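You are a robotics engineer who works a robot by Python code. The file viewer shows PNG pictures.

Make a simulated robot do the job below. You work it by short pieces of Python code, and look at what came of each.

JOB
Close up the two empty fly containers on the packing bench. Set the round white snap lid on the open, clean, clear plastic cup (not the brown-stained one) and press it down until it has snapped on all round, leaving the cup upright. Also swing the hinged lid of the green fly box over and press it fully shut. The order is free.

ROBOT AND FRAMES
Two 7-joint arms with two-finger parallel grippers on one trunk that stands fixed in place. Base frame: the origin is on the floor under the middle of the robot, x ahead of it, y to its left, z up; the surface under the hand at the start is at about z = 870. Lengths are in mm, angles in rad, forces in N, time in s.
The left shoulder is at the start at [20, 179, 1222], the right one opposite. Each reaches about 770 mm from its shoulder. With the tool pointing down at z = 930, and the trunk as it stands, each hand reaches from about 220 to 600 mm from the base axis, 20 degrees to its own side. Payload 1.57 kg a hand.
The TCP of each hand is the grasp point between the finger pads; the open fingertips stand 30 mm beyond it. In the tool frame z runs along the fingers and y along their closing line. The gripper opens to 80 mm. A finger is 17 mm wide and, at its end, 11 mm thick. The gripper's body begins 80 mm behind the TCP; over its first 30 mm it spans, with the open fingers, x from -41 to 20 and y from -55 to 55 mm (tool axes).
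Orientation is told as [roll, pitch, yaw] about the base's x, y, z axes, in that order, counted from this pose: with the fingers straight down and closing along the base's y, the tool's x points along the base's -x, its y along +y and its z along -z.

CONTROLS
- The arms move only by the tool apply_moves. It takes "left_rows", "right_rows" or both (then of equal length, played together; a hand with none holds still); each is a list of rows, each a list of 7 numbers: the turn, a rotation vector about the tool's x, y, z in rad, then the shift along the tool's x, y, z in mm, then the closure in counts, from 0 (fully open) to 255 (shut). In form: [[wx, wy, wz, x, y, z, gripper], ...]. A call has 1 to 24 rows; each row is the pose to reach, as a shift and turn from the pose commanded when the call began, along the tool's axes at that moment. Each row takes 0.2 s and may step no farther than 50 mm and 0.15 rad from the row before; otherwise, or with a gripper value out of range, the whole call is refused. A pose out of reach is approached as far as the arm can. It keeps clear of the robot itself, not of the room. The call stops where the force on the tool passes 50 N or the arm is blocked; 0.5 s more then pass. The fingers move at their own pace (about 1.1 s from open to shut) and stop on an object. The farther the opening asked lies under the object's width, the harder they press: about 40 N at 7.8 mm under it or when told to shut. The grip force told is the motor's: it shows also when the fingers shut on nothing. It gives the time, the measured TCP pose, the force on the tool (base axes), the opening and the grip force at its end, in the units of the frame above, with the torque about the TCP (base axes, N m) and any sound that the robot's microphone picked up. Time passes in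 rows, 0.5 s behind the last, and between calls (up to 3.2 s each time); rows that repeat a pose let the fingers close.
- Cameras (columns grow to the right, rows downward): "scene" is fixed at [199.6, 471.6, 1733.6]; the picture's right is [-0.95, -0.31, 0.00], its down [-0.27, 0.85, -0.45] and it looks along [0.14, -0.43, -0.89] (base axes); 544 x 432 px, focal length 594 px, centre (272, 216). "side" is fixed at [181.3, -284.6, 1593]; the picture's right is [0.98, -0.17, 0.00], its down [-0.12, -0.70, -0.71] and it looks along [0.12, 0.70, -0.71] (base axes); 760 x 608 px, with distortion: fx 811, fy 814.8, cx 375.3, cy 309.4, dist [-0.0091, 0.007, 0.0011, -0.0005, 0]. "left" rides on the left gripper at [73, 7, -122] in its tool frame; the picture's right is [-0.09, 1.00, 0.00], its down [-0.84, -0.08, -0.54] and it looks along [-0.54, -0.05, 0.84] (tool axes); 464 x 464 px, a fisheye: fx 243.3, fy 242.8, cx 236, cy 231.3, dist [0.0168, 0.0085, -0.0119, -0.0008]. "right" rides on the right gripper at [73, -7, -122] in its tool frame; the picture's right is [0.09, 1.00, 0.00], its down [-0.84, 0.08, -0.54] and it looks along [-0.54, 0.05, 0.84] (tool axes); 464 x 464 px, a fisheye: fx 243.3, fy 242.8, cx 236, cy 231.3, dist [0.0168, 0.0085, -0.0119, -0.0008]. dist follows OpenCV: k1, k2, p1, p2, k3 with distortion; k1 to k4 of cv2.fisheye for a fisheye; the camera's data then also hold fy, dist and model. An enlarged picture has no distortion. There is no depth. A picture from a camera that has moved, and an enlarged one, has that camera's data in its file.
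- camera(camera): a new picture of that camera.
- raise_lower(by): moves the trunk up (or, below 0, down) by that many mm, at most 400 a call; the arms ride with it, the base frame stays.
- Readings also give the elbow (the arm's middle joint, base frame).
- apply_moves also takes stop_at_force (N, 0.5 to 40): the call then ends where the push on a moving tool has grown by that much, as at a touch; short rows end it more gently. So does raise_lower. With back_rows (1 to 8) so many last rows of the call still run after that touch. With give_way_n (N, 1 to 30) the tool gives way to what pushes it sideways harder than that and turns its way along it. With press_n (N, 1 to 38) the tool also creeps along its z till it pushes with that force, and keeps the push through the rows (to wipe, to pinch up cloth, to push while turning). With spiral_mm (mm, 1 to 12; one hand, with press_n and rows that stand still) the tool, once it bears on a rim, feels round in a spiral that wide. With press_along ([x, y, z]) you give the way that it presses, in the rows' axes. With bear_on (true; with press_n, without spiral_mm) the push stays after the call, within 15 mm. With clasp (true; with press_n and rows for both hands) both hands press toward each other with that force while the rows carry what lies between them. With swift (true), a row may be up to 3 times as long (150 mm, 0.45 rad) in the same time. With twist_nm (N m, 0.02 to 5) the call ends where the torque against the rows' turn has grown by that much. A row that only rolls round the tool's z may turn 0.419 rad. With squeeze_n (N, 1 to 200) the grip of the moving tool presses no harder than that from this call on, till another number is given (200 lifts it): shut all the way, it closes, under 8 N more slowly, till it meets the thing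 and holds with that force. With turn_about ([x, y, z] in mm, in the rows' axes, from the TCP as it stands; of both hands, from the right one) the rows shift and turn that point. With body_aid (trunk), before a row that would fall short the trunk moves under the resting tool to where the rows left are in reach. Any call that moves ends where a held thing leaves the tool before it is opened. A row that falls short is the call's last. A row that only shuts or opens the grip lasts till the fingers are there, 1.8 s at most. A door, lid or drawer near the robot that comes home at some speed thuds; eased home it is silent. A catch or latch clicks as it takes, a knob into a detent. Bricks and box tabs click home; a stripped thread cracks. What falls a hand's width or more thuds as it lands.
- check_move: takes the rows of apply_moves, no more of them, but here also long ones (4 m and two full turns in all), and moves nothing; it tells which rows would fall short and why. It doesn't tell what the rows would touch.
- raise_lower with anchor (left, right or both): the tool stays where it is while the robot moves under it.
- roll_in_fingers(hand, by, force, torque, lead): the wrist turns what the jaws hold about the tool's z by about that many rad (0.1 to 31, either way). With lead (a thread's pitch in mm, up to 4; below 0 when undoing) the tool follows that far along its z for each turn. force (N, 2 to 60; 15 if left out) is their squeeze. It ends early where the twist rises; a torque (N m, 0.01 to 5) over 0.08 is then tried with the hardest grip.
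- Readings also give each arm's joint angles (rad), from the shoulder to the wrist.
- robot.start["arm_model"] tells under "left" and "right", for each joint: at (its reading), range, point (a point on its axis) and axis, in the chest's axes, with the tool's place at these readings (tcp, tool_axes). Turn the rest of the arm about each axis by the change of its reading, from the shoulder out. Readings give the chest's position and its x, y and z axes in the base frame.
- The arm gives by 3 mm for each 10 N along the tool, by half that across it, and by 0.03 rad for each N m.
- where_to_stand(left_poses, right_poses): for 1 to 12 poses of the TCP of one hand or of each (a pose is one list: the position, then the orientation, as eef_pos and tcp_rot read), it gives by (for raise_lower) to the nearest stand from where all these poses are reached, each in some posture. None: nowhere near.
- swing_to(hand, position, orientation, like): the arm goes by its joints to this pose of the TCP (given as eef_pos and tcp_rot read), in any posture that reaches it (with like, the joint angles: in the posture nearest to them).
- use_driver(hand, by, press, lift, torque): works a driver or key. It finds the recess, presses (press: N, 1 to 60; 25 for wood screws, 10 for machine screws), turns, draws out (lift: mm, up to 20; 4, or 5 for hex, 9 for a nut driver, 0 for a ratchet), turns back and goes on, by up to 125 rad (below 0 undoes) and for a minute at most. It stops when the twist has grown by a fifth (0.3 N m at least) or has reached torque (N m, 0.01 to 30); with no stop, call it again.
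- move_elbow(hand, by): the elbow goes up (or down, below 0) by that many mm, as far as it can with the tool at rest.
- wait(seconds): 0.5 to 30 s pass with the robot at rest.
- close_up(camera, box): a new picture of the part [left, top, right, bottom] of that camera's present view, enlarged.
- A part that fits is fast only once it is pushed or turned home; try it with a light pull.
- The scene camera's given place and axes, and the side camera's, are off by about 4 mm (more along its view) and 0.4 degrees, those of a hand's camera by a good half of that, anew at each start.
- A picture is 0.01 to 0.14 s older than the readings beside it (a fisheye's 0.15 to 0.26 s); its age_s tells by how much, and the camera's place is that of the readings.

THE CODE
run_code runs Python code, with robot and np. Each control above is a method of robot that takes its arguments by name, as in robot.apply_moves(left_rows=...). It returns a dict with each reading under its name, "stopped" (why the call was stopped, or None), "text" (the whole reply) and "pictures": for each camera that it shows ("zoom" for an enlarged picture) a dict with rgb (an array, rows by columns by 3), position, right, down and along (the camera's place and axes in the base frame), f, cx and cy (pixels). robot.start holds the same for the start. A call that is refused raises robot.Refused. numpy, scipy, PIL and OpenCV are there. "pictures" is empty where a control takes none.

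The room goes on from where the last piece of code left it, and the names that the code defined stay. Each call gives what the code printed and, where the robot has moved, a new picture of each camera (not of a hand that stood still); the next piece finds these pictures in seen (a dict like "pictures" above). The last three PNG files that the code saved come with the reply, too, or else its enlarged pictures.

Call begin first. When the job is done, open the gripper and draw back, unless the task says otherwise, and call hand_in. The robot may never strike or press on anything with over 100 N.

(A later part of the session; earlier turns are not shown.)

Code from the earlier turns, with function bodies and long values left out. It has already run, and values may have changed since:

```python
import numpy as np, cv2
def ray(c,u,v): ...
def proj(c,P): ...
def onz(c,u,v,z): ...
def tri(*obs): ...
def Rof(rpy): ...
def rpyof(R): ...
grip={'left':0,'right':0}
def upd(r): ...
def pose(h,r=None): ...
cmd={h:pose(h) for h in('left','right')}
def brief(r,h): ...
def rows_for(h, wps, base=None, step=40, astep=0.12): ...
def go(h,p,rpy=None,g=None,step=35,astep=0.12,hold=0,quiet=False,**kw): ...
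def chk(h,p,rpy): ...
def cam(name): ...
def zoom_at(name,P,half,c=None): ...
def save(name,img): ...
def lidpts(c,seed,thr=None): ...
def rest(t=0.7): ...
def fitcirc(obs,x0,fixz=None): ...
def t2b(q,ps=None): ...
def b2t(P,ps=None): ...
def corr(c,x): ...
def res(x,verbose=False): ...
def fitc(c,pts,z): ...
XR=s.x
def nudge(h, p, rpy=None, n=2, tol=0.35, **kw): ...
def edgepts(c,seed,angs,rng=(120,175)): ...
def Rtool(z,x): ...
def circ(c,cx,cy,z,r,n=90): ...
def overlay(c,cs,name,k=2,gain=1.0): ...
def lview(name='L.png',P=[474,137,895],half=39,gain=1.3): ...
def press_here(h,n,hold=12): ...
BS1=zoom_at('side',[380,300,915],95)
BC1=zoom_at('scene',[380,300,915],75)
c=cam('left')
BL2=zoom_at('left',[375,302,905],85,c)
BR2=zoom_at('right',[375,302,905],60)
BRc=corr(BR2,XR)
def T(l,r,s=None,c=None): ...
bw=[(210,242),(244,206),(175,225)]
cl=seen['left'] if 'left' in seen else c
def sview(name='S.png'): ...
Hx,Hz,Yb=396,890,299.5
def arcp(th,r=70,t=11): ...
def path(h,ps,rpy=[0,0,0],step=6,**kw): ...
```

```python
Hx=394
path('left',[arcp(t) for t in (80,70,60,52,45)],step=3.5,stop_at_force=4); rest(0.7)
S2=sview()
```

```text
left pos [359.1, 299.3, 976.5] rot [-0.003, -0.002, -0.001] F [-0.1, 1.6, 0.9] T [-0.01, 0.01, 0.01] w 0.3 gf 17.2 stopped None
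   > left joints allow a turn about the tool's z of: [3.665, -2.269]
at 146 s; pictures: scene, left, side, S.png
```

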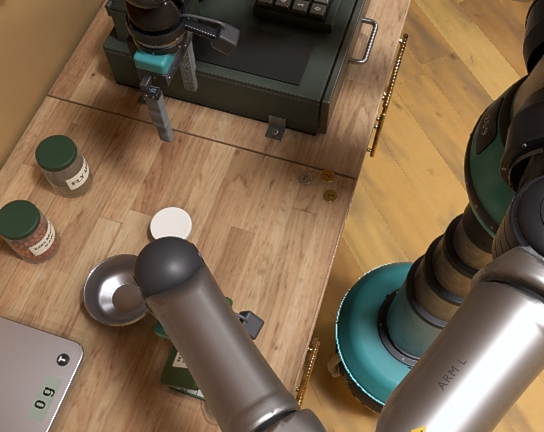

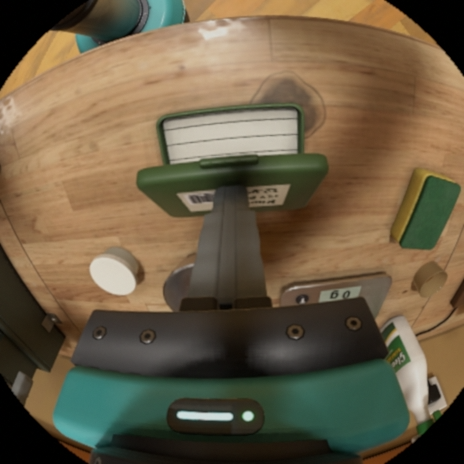

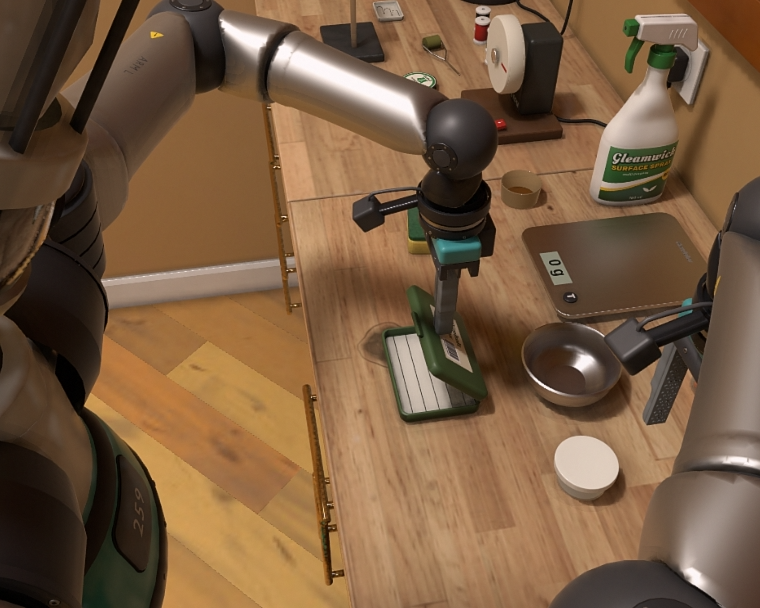

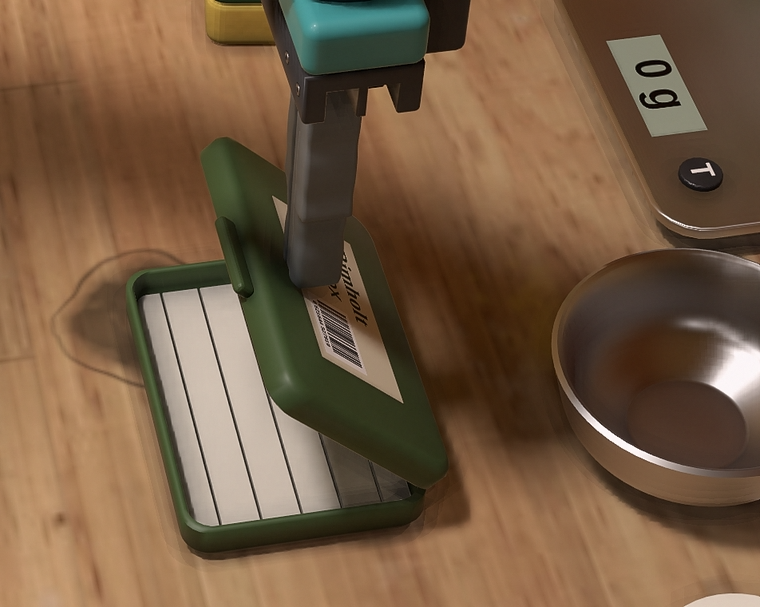

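```python
path('left',[arcp(t,r=rr) for t,rr in ((37,70.5),(29,71),(21,72),(13,73),(8,74))],step=3.5,stop_at_force=4); rest(0.5)
S3=sview('S3.png')
p=cmd['left'][0]
go('left',[p[0]-1,Yb,922],None,step=1.2,stop_at_force=4); rest(0.7)
S4=sview('S4.png')
```

```text
left pos [330.4, 299.0, 941.1] rot [-0.003, 0.0, -0.001] F [-0.3, -0.3, 0.6] T [0.01, -0.01, 0.01] w 0.3 gf 16.4 stopped None
   > left joints allow a turn about the tool's z of: [3.665, -2.269]
left pos [330.0, 299.7, 929.1] rot [-0.003, 0.0, -0.003] F [-0.5, -0.2, 1.2] T [0.0, 0.0, 0.05] w 0.3 gf 16.7 stopped stopped in row 14 (left hand): the force on the tool changed by as much as was asked; the commanded pose now lies on the row's line, as far along as the tool got
   > left joints allow a turn about the tool's z of: [3.665, -2.269]
   > heard: click
   > stopped in row 14 (left hand): the force on the tool changed by as much as was asked; the commanded pose now lies on the row's line, as far along as the tool got
at 154 s; pictures: scene, left, side, S3.png, S4.png
```

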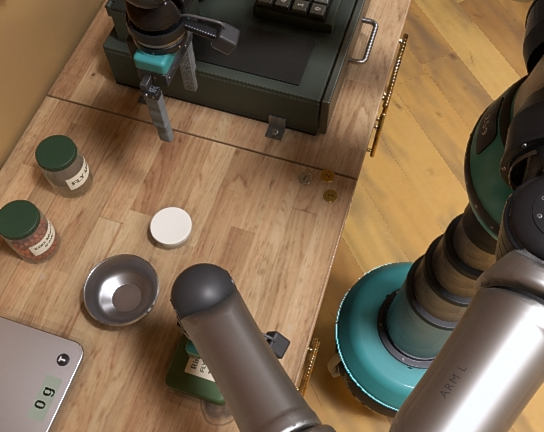

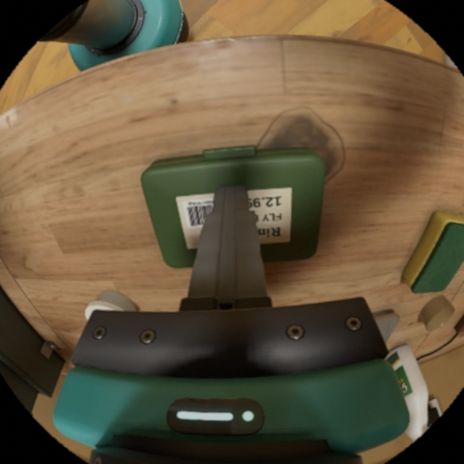

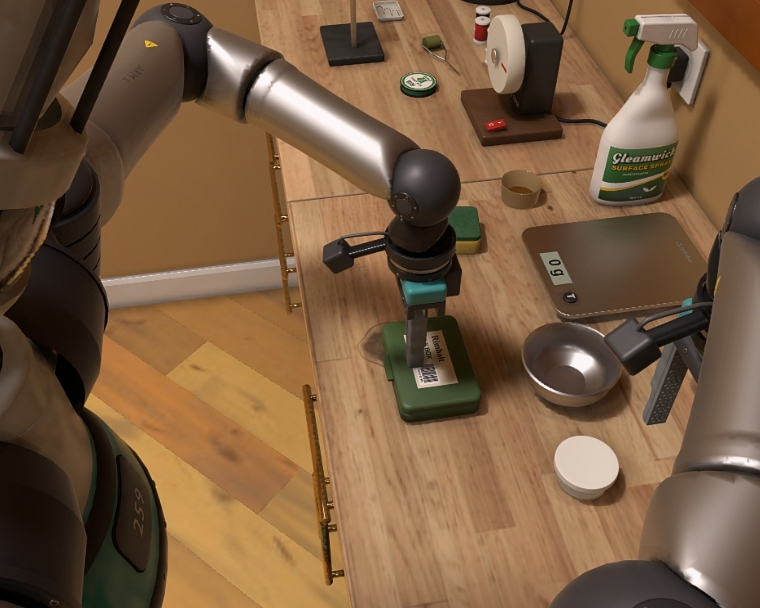

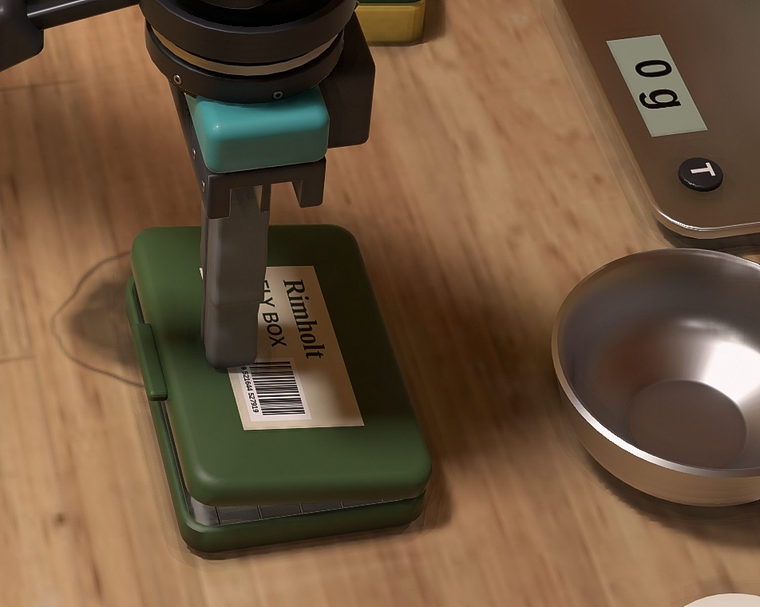

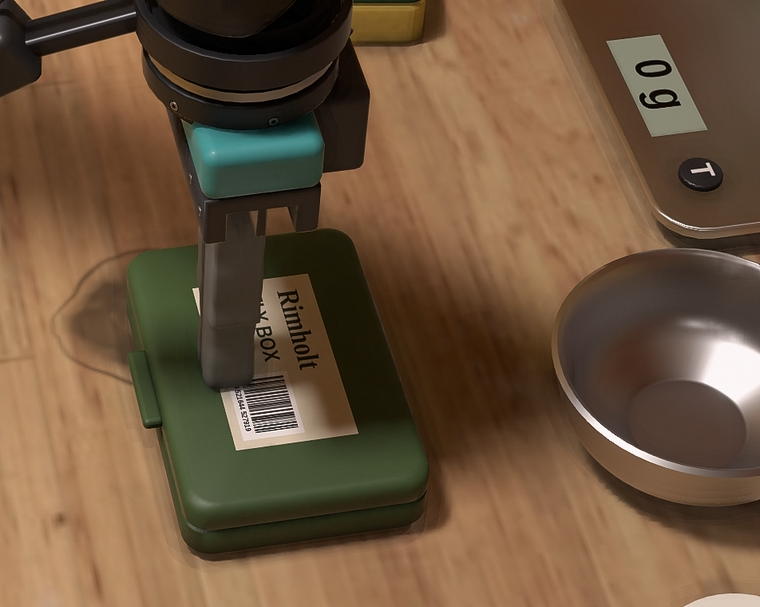

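```python
press_here('left',16)
go('left',[330,300,1010],[0,0,0],step=12,quiet=True); rest(2)
z=robot.close_up(camera='side',box=[375,330,495,430])['pictures']['zoom']; save('S5.png',np.clip(z['rgb']*1.5,0,255))
```

```text
left pos [330.2, 299.6, 928.9] rot [-0.002, -0.003, -0.001] F [-2.1, 1.4, 16.5] T [0.05, 0.11, 0.0] w 0.3 gf 17.2 stopped None
   > left joints allow a turn about the tool's z of: [3.665, -2.269]
   released at [329.6 300.4 945.5]
at 162 s; pictures: scene, left, side, S5.png
```

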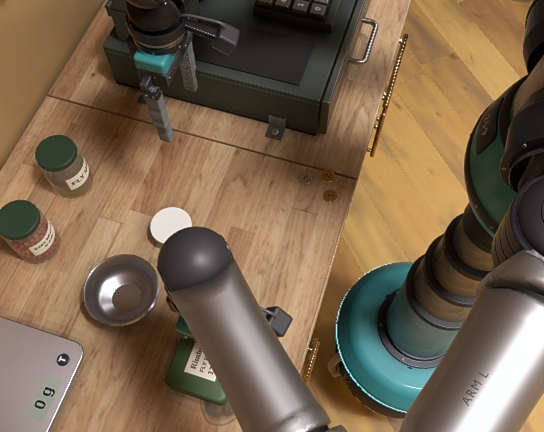

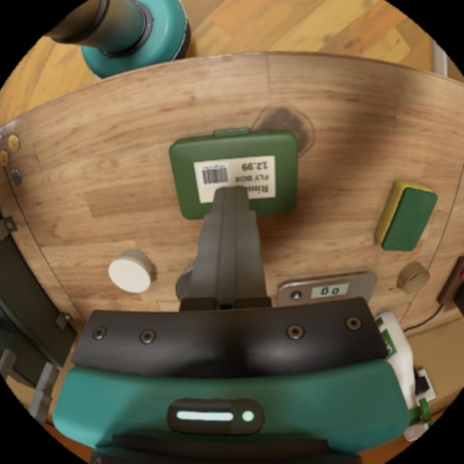

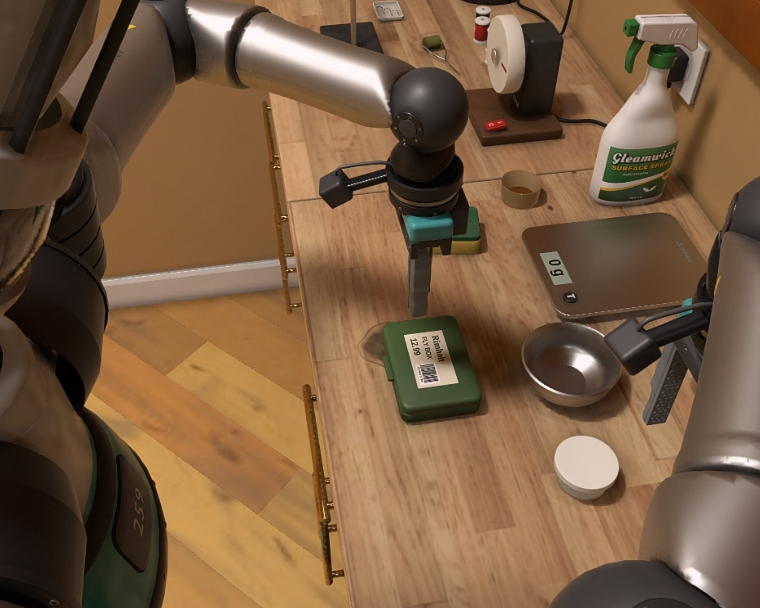

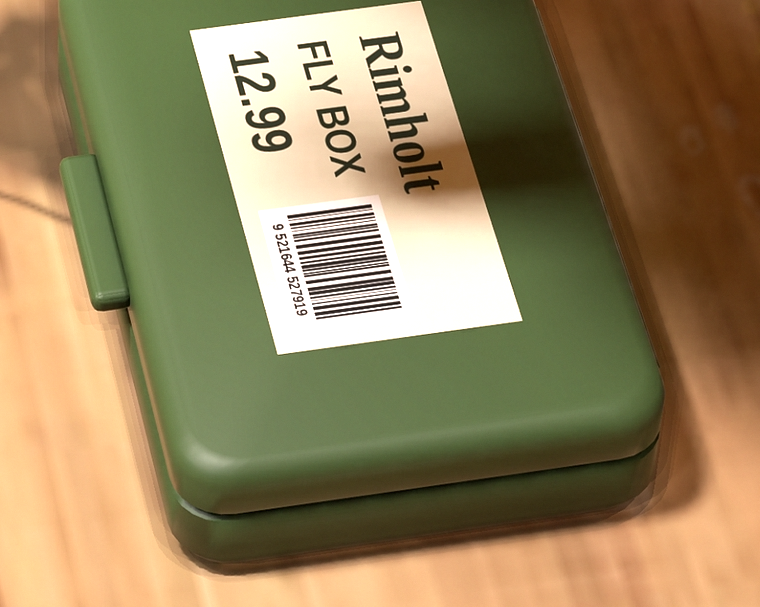

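```python
go('left',[370,390,1130],[0,0,0],g=0,step=20,hold=2)
go('right',[440,0,1160],[0,0,0],g=0,step=20); rest(3)
z=robot.close_up(camera='side',box=[360,290,650,520])['pictures']['zoom']; save('F1.png',z['rgb'])
z=zoom_at('scene',[474,137,890],32); save('F2.png',z['rgb'])
```

```text
left pos [368.8, 388.7, 1131.7] rot [0.001, 0.0, -0.002] F [-0.4, 0.4, -0.2] T [-0.01, -0.02, 0.01] w 80.0 gf 0.0 stopped None
   > left joints allow a turn about the tool's z of: [3.316, -2.618]
right pos [440.6, -1.4, 1159.6] rot [0.002, 0.001, 0.0] F [1.5, 0.6, -0.5] T [0.0, 0.04, 0.03] w 79.9 gf 0.0 stopped None
   > right joints allow a turn about the tool's z of: [5.411, -0.873]
at 168 s; pictures: scene, right, left, side, F1.png, F2.png
```

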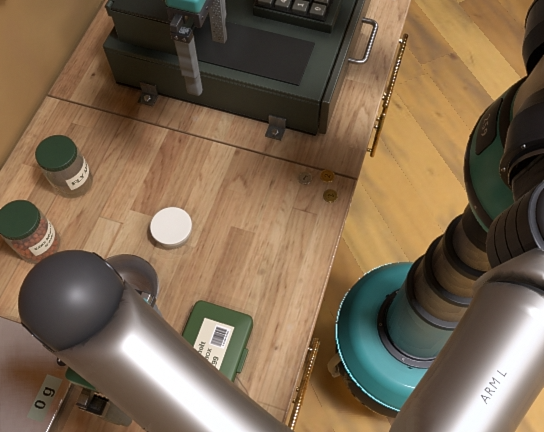

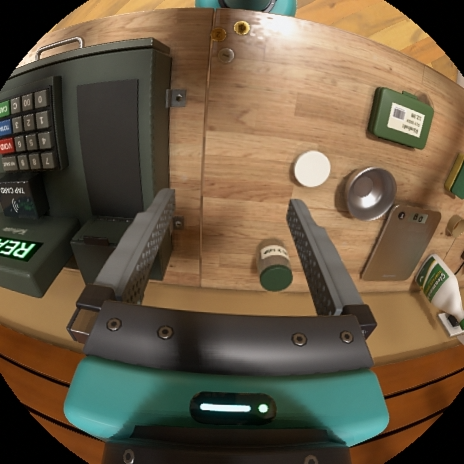

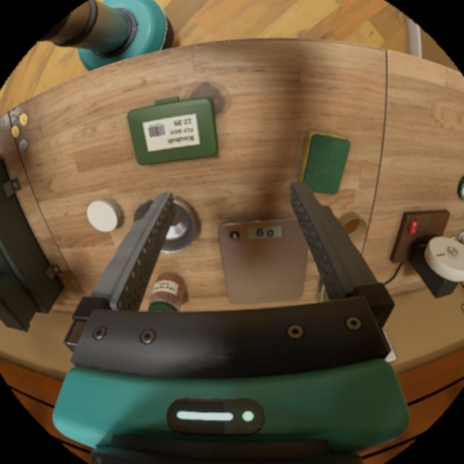

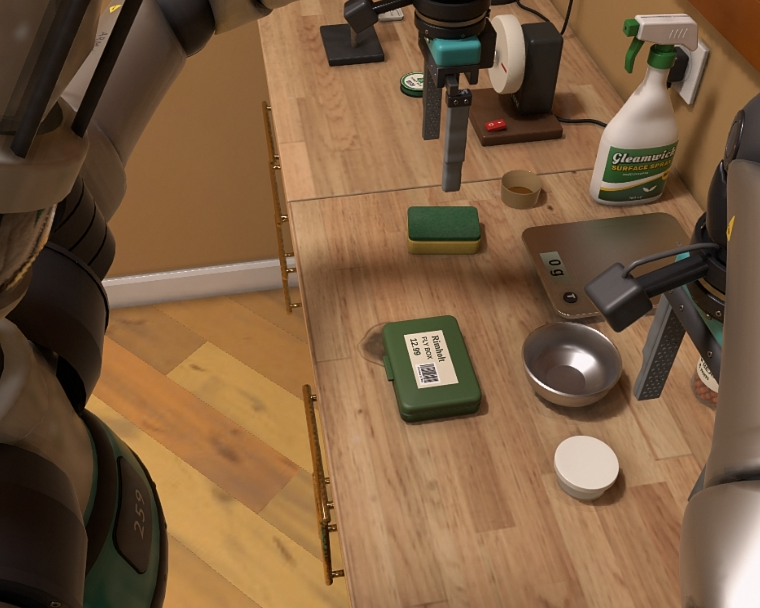

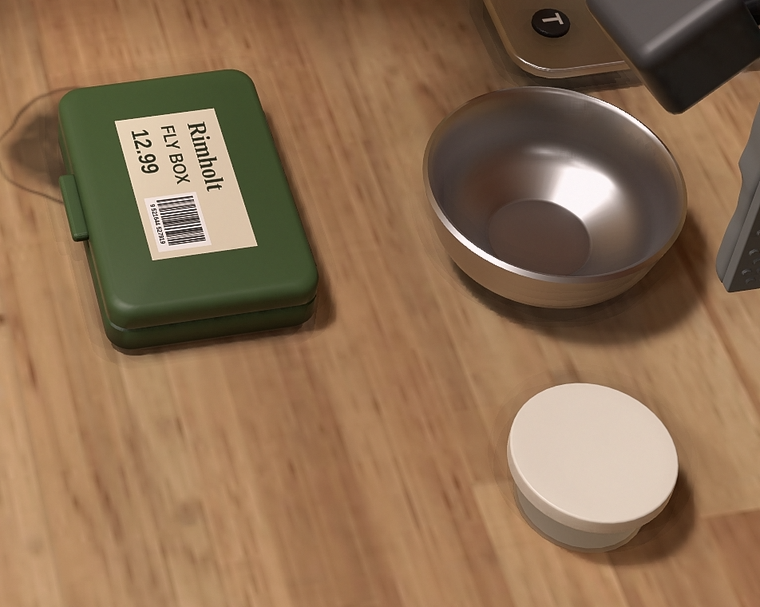

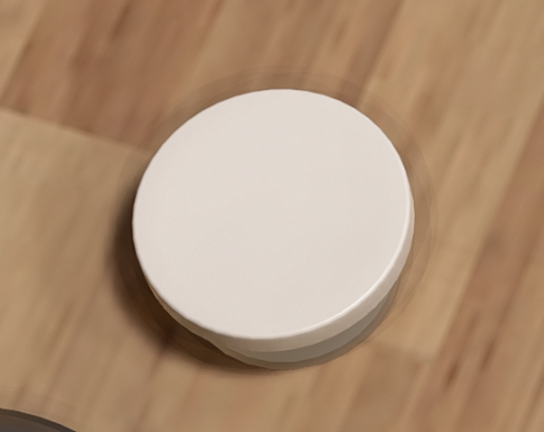

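Request:
hand_in()

```text
Handed in.
```

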